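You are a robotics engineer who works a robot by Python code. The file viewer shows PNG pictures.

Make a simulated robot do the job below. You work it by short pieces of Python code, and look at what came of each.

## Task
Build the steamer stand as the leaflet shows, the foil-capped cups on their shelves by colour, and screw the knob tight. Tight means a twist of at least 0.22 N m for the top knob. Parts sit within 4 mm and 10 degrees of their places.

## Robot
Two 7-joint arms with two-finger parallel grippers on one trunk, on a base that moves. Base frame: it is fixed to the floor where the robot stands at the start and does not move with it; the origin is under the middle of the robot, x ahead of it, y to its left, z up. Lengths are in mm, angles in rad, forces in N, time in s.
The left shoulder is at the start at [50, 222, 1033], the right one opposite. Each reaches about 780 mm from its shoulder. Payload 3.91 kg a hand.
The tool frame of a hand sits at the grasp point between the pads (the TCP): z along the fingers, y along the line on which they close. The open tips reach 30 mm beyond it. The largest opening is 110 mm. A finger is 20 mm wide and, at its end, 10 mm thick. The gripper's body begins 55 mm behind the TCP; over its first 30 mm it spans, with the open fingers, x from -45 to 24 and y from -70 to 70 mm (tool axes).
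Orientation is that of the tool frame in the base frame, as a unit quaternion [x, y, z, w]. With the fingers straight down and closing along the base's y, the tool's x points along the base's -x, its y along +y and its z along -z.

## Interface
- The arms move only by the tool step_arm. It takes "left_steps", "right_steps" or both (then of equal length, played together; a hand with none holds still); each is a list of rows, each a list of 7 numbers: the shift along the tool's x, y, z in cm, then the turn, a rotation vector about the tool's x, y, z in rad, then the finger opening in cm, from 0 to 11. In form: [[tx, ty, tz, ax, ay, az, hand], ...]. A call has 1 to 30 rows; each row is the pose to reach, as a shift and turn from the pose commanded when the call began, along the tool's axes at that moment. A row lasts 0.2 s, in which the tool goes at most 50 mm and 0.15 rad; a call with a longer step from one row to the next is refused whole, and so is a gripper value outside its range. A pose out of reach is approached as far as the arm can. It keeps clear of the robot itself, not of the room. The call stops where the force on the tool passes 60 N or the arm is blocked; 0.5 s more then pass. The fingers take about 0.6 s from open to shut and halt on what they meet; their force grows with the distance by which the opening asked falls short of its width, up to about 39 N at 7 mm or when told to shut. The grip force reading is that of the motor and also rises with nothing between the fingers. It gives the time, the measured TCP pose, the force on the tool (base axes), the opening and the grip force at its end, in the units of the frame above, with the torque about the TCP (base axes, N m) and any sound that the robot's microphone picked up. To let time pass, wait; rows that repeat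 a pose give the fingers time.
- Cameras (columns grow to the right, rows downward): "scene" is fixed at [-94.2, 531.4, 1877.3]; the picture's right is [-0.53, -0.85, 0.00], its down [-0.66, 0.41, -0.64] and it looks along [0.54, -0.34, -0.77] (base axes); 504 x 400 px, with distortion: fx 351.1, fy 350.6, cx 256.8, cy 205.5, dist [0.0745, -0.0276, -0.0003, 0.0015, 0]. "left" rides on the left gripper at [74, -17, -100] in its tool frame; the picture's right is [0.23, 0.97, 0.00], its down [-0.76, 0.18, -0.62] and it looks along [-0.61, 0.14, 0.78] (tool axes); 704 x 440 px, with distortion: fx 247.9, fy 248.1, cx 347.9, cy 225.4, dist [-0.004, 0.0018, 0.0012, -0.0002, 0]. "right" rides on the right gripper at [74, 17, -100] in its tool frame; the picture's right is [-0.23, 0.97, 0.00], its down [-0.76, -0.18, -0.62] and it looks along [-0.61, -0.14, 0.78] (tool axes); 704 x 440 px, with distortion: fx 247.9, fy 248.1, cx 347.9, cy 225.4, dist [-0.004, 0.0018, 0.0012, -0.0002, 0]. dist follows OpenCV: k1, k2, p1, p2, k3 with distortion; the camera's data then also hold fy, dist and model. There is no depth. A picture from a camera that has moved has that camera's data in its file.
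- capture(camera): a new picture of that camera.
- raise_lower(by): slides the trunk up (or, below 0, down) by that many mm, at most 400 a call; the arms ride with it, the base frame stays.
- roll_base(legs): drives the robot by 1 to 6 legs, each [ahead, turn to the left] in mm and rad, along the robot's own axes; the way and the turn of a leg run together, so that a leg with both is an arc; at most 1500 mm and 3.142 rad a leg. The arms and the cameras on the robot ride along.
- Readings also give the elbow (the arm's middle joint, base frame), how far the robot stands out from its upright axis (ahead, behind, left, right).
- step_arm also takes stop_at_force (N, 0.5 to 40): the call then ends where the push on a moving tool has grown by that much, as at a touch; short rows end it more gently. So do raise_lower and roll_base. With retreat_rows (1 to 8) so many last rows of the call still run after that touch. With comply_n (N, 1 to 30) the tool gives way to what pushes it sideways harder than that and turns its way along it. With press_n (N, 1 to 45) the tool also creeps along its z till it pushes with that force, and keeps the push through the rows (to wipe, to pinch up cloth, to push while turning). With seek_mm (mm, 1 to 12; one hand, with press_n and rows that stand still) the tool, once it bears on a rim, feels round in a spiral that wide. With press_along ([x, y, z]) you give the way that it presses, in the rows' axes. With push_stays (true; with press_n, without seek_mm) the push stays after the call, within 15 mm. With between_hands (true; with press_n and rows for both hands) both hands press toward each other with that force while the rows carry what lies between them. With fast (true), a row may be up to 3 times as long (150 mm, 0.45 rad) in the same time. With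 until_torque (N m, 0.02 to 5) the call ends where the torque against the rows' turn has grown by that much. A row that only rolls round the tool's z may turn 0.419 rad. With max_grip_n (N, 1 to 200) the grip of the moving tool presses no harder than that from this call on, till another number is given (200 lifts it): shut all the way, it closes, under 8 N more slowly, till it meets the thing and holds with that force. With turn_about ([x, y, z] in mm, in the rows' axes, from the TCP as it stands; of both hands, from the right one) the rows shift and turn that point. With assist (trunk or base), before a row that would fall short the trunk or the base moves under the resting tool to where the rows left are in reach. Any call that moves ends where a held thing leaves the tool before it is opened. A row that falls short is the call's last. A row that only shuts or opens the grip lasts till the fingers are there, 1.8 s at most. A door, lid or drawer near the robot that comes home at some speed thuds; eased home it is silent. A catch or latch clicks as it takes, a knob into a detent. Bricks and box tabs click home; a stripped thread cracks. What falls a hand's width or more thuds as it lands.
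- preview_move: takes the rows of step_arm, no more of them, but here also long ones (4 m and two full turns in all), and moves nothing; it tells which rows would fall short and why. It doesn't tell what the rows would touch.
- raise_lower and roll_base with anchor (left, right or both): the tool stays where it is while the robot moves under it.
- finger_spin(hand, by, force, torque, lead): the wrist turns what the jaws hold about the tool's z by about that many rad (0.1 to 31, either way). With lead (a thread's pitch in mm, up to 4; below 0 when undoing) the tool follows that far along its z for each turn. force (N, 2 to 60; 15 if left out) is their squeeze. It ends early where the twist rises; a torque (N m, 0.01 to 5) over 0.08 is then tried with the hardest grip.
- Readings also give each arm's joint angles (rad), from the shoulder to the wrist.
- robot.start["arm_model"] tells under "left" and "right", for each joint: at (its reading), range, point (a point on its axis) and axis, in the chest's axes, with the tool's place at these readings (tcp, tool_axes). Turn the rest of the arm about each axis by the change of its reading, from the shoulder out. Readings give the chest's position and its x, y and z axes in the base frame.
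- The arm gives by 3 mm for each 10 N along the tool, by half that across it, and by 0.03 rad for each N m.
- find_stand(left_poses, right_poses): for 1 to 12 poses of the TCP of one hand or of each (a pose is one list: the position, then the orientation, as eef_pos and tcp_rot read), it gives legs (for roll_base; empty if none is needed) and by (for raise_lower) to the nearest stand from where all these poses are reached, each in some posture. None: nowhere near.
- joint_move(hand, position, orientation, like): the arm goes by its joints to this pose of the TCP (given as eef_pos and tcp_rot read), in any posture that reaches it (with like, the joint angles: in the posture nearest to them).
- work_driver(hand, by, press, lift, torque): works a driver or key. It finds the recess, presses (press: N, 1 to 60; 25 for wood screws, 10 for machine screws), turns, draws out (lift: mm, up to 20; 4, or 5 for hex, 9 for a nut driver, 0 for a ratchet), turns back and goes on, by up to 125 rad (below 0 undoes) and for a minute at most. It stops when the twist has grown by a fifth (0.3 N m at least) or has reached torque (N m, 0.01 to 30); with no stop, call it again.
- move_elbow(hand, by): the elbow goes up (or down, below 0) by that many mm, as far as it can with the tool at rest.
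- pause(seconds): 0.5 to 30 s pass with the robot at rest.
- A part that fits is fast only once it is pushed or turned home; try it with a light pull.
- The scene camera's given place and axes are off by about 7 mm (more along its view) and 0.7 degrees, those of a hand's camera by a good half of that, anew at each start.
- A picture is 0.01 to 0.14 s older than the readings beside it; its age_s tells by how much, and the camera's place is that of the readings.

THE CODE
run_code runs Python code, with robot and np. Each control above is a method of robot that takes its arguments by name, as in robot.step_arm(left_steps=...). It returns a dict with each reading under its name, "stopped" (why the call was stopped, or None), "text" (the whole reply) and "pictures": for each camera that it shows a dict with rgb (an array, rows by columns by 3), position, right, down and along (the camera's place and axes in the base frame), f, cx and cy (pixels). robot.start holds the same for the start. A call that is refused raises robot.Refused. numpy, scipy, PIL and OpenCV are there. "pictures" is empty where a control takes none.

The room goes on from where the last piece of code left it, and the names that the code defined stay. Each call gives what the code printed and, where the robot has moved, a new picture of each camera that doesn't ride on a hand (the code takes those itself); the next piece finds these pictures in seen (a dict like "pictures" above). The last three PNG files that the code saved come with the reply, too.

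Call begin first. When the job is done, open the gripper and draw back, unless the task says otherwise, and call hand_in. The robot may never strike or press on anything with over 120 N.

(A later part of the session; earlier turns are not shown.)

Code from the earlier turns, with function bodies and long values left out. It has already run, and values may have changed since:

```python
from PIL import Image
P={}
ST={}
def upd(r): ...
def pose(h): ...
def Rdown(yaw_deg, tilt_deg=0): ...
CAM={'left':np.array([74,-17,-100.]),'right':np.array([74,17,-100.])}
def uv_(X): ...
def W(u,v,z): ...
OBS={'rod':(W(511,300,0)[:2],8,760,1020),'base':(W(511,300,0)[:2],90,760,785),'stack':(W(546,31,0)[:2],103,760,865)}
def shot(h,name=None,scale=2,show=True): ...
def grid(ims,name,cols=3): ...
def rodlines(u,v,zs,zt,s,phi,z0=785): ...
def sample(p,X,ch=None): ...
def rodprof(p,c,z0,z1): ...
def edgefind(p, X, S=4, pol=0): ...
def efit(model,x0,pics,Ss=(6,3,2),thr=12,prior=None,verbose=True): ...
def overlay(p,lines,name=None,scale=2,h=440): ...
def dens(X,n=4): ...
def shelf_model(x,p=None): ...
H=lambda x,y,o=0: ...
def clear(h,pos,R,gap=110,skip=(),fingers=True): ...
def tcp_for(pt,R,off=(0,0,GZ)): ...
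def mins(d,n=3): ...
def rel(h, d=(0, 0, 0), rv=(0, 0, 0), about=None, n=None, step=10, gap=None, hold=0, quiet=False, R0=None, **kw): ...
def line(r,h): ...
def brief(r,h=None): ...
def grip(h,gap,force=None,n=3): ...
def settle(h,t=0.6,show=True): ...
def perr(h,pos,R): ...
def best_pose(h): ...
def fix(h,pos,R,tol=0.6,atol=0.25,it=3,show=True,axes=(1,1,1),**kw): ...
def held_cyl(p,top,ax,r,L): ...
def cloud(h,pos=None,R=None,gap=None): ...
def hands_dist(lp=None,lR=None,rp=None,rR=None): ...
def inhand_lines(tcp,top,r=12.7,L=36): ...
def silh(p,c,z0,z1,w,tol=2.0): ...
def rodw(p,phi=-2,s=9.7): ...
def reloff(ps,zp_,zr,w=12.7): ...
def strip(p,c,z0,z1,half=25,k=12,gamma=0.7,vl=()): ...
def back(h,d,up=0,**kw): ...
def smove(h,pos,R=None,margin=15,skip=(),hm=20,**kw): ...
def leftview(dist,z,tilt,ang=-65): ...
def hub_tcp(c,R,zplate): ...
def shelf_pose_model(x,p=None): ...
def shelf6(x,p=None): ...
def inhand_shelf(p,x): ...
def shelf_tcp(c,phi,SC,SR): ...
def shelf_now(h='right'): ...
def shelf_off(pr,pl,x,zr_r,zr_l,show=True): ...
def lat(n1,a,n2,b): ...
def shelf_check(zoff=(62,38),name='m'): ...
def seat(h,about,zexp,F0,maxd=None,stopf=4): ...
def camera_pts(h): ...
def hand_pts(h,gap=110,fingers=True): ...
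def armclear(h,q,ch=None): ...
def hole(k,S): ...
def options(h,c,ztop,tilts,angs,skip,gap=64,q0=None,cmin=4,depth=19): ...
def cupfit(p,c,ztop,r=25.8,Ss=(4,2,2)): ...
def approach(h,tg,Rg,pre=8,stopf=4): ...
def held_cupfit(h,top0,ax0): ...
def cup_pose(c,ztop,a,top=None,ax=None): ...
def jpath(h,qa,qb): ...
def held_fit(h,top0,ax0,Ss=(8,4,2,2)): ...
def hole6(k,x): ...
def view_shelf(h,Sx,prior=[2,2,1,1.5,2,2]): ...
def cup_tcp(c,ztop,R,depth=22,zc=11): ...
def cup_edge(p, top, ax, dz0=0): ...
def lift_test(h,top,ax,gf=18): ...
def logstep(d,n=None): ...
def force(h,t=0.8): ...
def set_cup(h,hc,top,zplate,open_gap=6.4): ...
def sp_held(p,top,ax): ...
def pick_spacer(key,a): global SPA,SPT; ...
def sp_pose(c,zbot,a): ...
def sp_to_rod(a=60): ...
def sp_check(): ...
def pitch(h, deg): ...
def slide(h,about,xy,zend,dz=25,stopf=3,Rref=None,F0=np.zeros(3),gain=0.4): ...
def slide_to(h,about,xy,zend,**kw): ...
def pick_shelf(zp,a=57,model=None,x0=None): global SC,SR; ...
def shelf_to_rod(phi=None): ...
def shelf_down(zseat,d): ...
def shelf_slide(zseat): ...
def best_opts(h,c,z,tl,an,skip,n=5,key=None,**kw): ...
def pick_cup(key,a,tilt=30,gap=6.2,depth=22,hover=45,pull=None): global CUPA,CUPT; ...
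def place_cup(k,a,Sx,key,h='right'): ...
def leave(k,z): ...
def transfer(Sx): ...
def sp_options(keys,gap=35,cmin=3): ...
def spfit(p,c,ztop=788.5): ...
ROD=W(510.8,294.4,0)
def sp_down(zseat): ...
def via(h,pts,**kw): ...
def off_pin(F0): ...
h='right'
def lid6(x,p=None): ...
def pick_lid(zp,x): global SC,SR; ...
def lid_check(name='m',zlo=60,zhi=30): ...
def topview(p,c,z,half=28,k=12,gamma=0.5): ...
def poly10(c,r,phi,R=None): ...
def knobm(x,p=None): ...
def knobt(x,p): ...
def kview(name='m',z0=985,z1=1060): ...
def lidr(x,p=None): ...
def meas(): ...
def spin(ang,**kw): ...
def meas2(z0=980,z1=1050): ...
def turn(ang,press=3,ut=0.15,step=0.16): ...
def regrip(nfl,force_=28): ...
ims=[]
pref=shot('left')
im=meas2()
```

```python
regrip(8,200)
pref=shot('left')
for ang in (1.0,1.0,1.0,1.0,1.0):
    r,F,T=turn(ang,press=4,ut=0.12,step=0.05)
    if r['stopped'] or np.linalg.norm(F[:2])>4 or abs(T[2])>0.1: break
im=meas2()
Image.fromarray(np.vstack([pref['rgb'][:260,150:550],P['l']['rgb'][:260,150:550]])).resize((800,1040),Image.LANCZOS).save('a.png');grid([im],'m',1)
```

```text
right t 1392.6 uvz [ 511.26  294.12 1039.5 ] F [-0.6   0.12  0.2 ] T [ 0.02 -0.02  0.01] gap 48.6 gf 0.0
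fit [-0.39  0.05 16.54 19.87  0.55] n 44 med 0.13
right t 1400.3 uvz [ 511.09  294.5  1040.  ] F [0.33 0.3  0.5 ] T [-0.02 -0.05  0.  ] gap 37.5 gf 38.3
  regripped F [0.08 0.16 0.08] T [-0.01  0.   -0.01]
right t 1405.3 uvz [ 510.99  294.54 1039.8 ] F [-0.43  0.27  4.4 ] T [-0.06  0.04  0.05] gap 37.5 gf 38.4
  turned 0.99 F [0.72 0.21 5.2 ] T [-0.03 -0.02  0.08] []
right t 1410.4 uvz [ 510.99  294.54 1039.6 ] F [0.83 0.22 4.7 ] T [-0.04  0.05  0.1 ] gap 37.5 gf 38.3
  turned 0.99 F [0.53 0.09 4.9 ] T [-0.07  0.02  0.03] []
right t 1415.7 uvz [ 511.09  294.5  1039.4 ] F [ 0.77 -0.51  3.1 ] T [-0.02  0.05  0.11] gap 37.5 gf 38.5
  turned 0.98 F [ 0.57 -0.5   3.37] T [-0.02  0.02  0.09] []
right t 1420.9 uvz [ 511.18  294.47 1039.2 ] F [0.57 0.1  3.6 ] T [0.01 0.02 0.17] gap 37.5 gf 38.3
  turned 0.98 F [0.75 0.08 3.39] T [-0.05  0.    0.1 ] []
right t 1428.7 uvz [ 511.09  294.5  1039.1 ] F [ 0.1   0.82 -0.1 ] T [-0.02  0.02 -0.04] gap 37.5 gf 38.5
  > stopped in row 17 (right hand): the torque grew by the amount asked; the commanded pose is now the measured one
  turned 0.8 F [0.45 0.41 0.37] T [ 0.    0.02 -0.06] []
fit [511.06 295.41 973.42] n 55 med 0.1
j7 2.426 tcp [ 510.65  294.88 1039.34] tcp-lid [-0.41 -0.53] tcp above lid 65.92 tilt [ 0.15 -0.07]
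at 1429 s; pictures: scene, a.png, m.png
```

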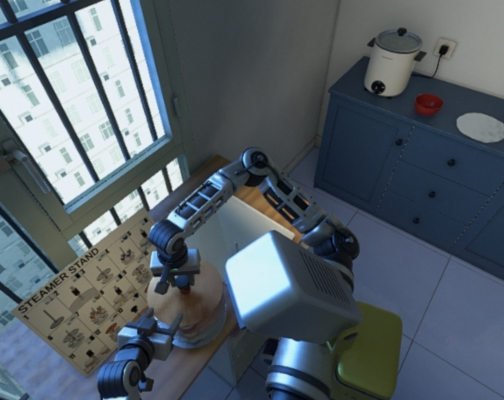

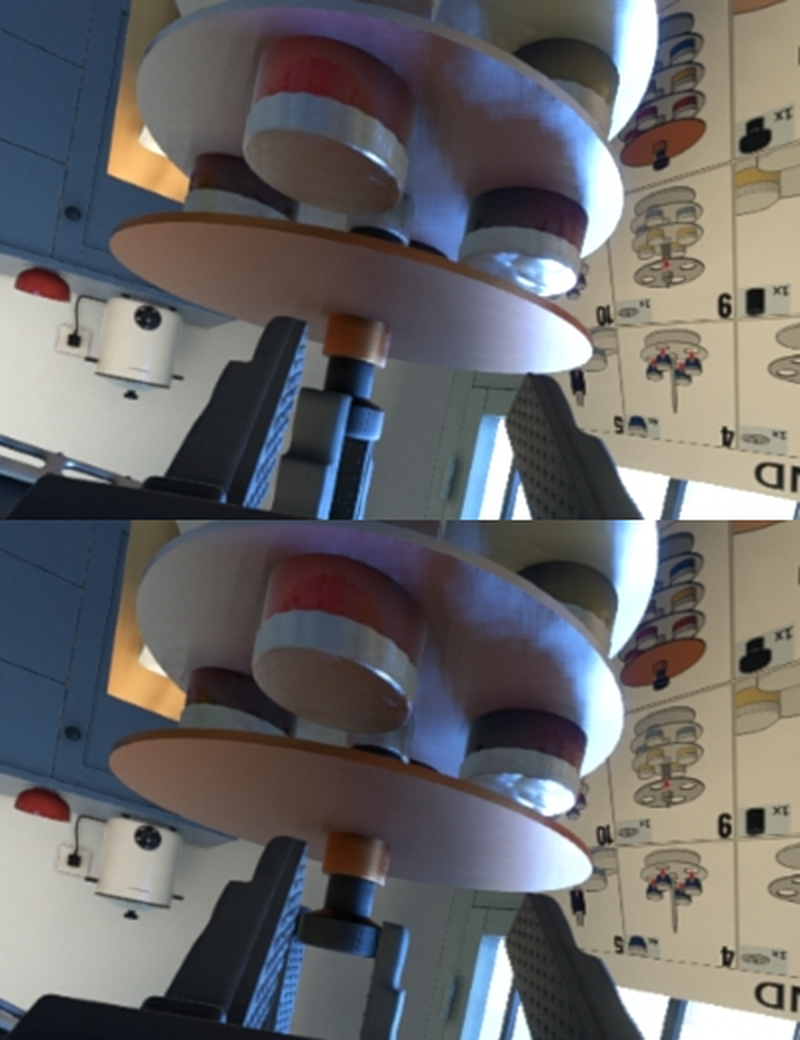

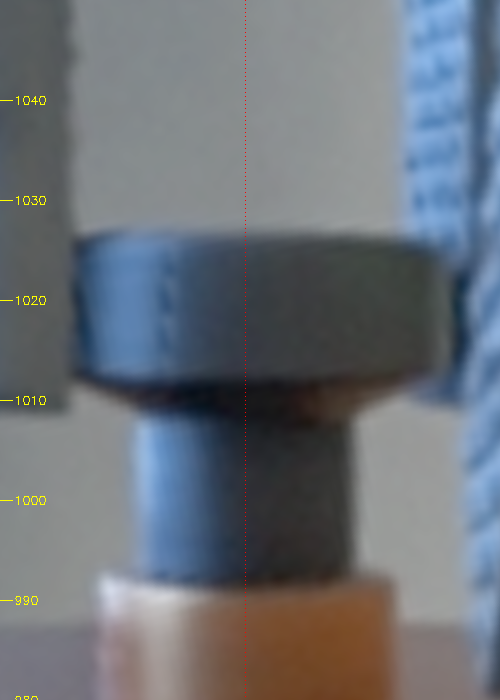

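```python
regrip(6,200)
pref2=shot('left')
F,T=force(h,1.5);print('T0',T)
j0=ST['right_joint angles'][6]
r=upd(robot.step_arm(right_steps=[[0,0,0,0,0,float(0.06*(i+1)),0] for i in range(30)],press_n=4,until_torque=float(0.32-max(0,T[2]))));line(r,h)
print([l for l in r['text'].split('\n') if not l.startswith('left')])
print('turned',ST['right_joint angles'][6]-j0,force(h,0.8))
im=meas2()
Image.fromarray(np.vstack([pref2['rgb'][:260,150:550],P['l']['rgb'][:260,150:550]])).resize((800,1040),Image.LANCZOS).save('a.png');grid([im],'m',1)
```

```text
right t 1431.0 uvz [ 511.09  294.5  1039.1 ] F [0.47 0.68 0.7 ] T [0.01 0.03 0.01] gap 48.6 gf 0.1
fit [-0.3   1.3  16.42 19.9   0.33] n 42 med 0.13
right t 1437.8 uvz [ 510.94  294.13 1039.4 ] F [ 1.16  0.52 -0.2 ] T [-0.01  0.01  0.01] gap 37.9 gf 38.1
  regripped F [ 0.22  0.37 -0.07] T [ 0.02 -0.02 -0.01]
T0 [ 0.   -0.03 -0.01]
right t 1443.3 uvz [ 509.93  294.84 1040.1 ] F [-0.86  1.4   0.3 ] T [ 0.07 -0.06 -0.05] gap 37.9 gf 38.2
  > stopped in row 11 (right hand): the torque grew by the amount asked; the commanded pose is now the measured one
['time_s: 1443.3', 'right_eef_pos: [370.4, 458.0, 1040.1]', 'right_tcp_rot: [0.981, -0.192, 0.002, 0.0]', 'right_contact_force: [-1.3, 1.0, 0.3]', 'right_wrist_torque: [0.09, -0.03, -0.05]', 'right_finger_gap: 37.9', 'right_grasp_force: 38.2', 'right_joint angles: [1.824, 0.318, -1.431, 1.653, 1.829, -1.765, -0.747]', 'right_elbow: [472.7, 193.5, 1170.3]', "right joints allow a turn about the tool's z of: [4.363, -2.269]", 'trunk travel left (down, up): [-336.0, 146.0]', 'robot x, y, heading: [30.2, 237.8, 0.63]', 'stands out: [463.0, 293.0, 515.0, 355.0]', 'chest position: [31.4, 239.7, 1094.7]', 'chest axes: [[0.8078, 0.5895, 0.0001], [-0.5895, 0.8078, -0.0002], [-0.0002, 0.0001, 1.0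]]', 'stops so far: 1', 'stopped in row 11 (right hand): the torque grew by the amount asked; the commanded pose is now the measured one']
turned 0.5179999999999999 (array([-1.2 ,  0.77, -0.09]), array([0.05, 0.  , 0.  ]))
fit [510.78 293.31 974.46] n 49 med 0.09
j7 -0.749 tcp [ 510.22  294.36 1040.21] tcp-lid [-0.56  1.04] tcp above lid 65.74 tilt [ 0.14 -0.06]
at 1444 s; pictures: scene, a.png, m.png
```

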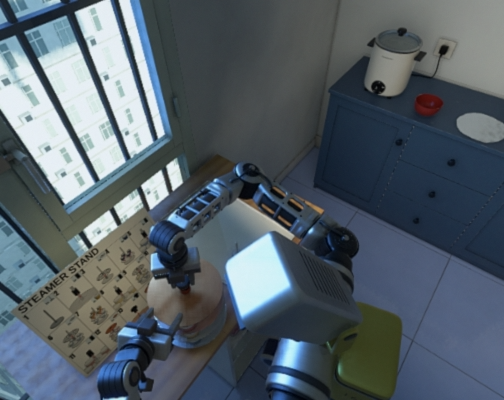

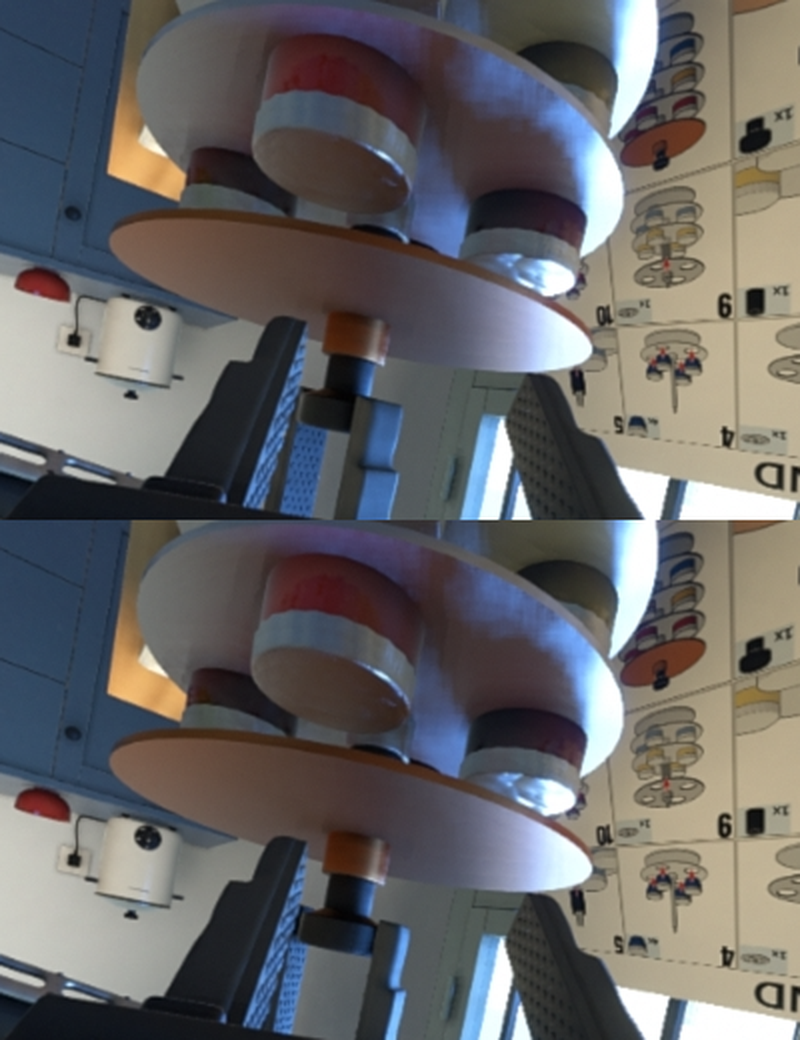

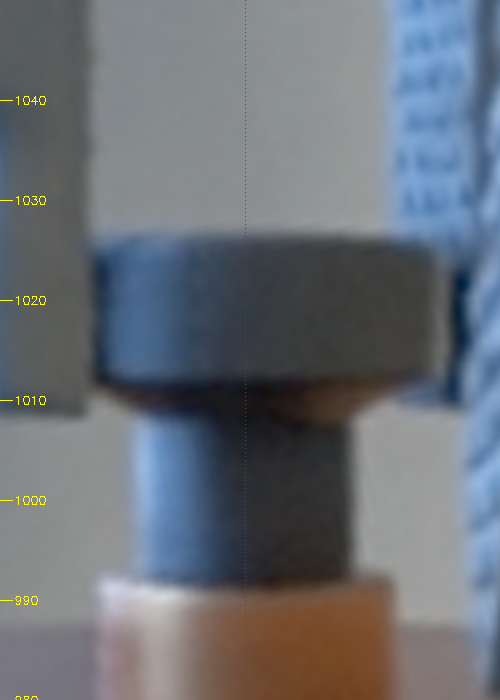

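```python
def tq(n=4):
    Ts=[];Fs=[]
    for i in range(n):
        r=upd(robot.pause(seconds=0.5));Ts.append(r['right_wrist_torque'][2]);Fs.append(r['right_mean force'])
    return np.round(Ts,2),np.mean(Fs,0)
j0=ST['right_joint angles'][6];R00=pose(h)[1]
for i in range(6):
    r=upd(robot.step_arm(right_steps=[[0,0,0,0,0,0.015,0]]));t0=r['right_wrist_torque'][2]
    Ts,F=tq(3);print(i,'turned',round((R00.inv()*pose(h)[1]).as_rotvec()[2],3),'T',t0,Ts,'F',F,ST['right_finger_gap'])
    if Ts.mean()>0.28: break
```

```text
0 turned 0.012 T 0.09 [0.1  0.1  0.08] F [-2.22  1.61  0.13] 37.9
1 turned 0.022 T 0.23 [0.12 0.15 0.14] F [-1.88  1.84 -0.15] 37.9
2 turned 0.035 T 0.29 [0.23 0.27 0.25] F [-2.27  2.11  0.11] 37.9
3 turned 0.039 T 0.64 [0.58 0.6  0.6 ] F [-1.74  1.72 -0.06] 37.9
at 1452 s; pictures: scene
```

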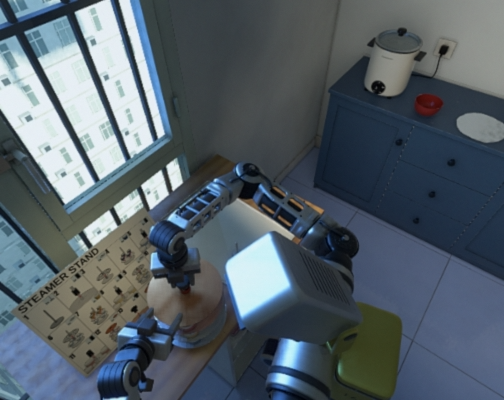

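```python
print(r['text'][-700:])
grip(h,5.6,n=4)
r=rel(h,[0,0,50],step=8,stop_at_force=6)
settle(h,0.5,False);pl=shot('left');pr=shot('right')
print([k for k in ST if 'stopped in' not in k])
grid([strip(pl,ROD,975,1040,half=25,k=10,gamma=0.6)],'m',1)
Image.fromarray(pr['rgb']).resize((1408,880),Image.LANCZOS).save('a.png')
```

```text
47, -1.183, -0.361]
left_elbow: [-49.4, 727.7, 987.7]
right_eef_pos: [370.5, 458.0, 1040.1]
right_tcp_rot: [0.978, -0.21, 0.002, 0.0]
right_contact_force: [-1.3, 1.4, 0.2]
right_wrist_torque: [0.02, 0.04, 0.64]
right_finger_gap: 37.9
right_grasp_force: 38.9
right_joint angles: [1.824, 0.318, -1.433, 1.655, 1.829, -1.763, -0.71]
right_elbow: [472.7, 193.5, 1170.3]
right joints allow a turn about the tool's z of: [4.189, -2.269]
trunk travel left (down, up): [-336.0, 146.0]
robot x, y, heading: [30.3, 237.8, 0.63]
stands out: [463.0, 293.0, 515.0, 355.0]
chest position: [31.5, 239.8, 1094.8]
chest axes: [[0.8077, 0.5896, 0.0], [-0.5896, 0.8077, -0.0003], [-0.0001, 0.0002, 1.0]]
stops so far: 1
right t 1452.7 uvz [ 509.54  293.27 1038.6 ] F [0.13 0.06 0.2 ] T [0.02 0.03 0.03] gap 56.0 gf 0.2
right t 1455.2 uvz [ 509.62  294.32 1089.2 ] F [-0.24  0.2  -0.2 ] T [0.01 0.03 0.01] gap 56.0 gf 0.0
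['stopped', 'text', 'time_s', 'left_eef_pos', 'left_tcp_rot', 'left_contact_force', 'left_wrist_torque', 'left_finger_gap', 'left_grasp_force', 'left_joint angles', 'left_elbow', 'right_eef_pos', 'right_tcp_rot', 'right_contact_force', 'right_wrist_torque', 'right_finger_gap', 'right_grasp_force', 'right_joint angles', 'right_elbow', 'trunk travel left (down, up)', 'robot x, y, heading', 'stands out', 'chest position', 'chest axes', 'arm_model', "right joints allow a turn about the tool's z of", "left joints allow a turn about the tool's z of", 'stops so far', 'left_mean force', 'right_mean force']
at 1456 s; pictures: scene, m.png, a.png
```

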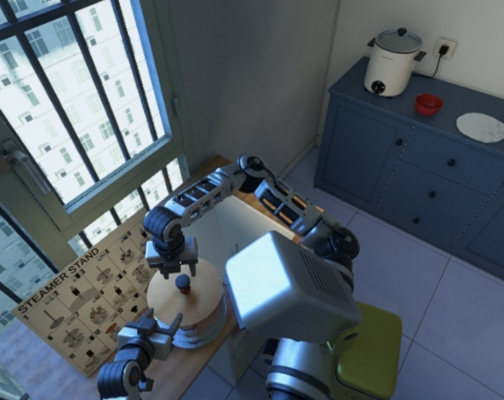

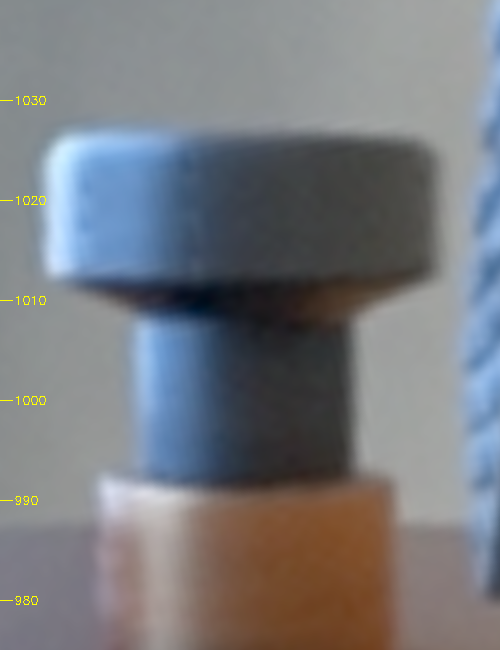

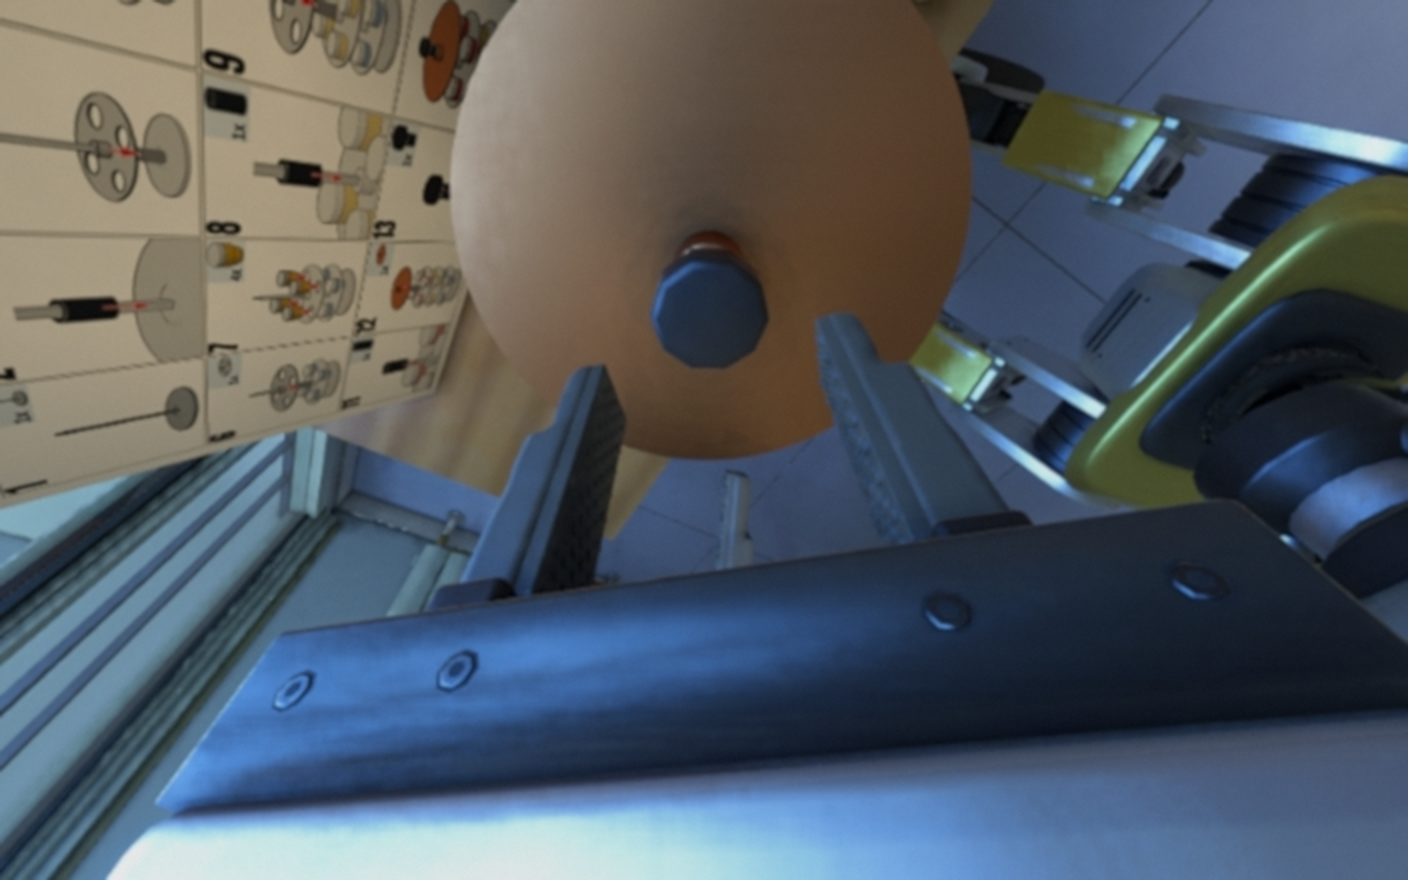

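```python
OBS['knobon']=(OBS['hub'][0],21,750,1028)
via(h,[(W(580,120,1090),Rdown(21+90,10)),(W(600,40,1000),Rdown(21+100,45))],gap=6.4)
leftview(360,1018,50,ang=-85)
a=105;R=Rdown(21+a,50);cp=ROD-W(np.cos(np.radians(a)),np.sin(np.radians(a)),0)*330+[0,0,900]
via(h,[(cp-R.apply(CAM['right']),R)])
settle(h,0.5,False);pl=shot('left');pr=shot('right');P['l']=pl;P['r']=pr
grid([strip(pr,ROD,725,1045,half=125,k=3,gamma=0.7),strip(pl,ROD,725,1045,half=125,k=3,gamma=0.7)],'m',2)
```

```text
left hand radial clearance 206.27572758738575 [1.059, 0.836, -0.646, 1.503, 2.011, -1.703, -1.065] [ 231.11  696.65 1006.9 ]
at 1463 s; pictures: scene, m.png
```

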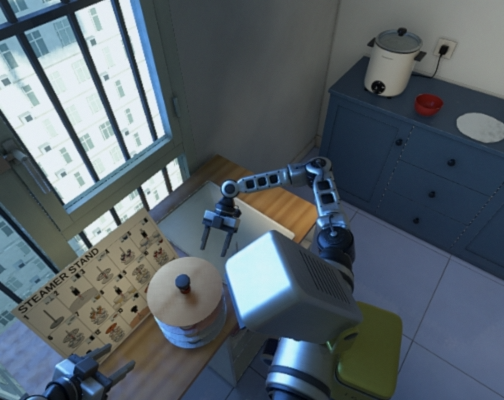

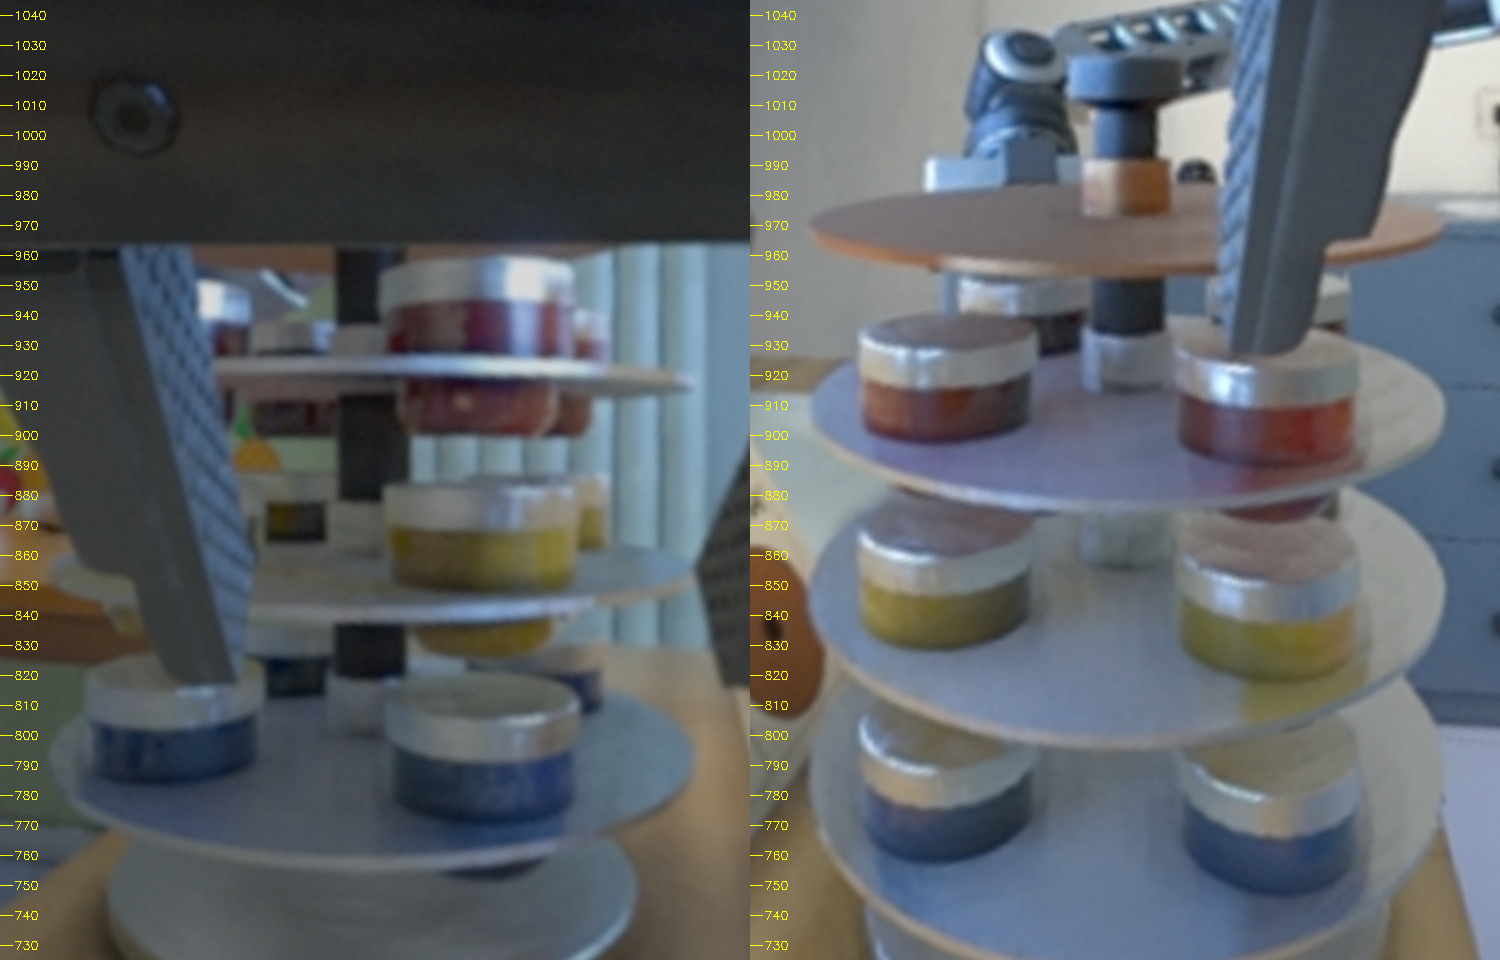

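```python
via(h,[(W(590,0,1030),Rdown(21+55,45))],gap=10)
grip('left',10,n=4)
settle(h,0.5,False);pr=shot('right')
Image.fromarray(pr['rgb'][::-1,::-1]).resize((1408,880),Image.LANCZOS).save('a.png')
for hh in ('left','right'): print(hh,mins(clear(hh,*pose(hh),ST[hh+'_finger_gap'])),ST[hh+'_finger_gap'])
```

```text
left t 1466.2 uvz [ 505.81  529.93 1010.4 ] F [-0.04  0.45 -0.2 ] T [ 0.03  0.02 -0.01] gap 99.5 gf 0.1
left [(108.0, 'stand'), (137.5, 'k1'), (149.9, 'k0')] 99.5
right [(142.6, 'stand'), (165.2, 'pin'), (175.8, 'k3')] 99.5
at 1467 s; pictures: scene, a.png
```

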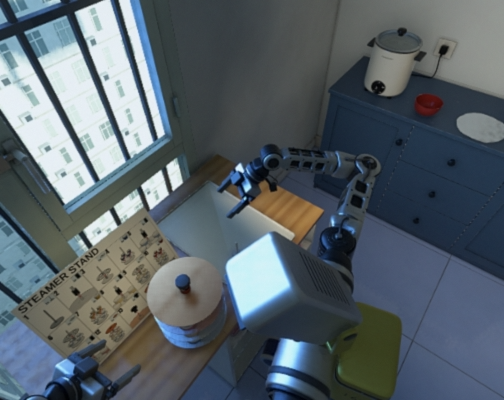

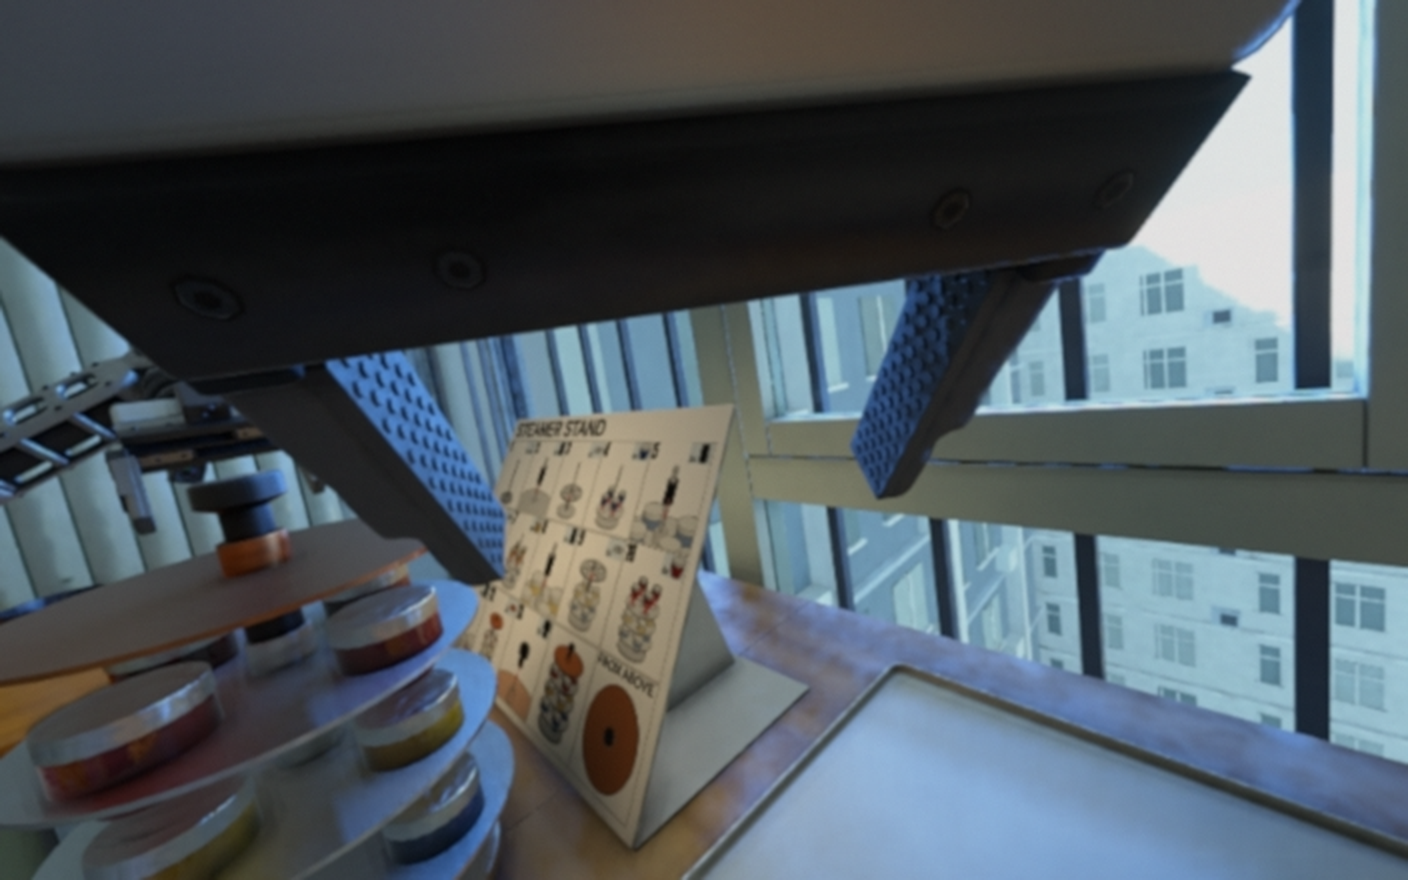

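Request:
hand_in()

```text
Handed in.
```

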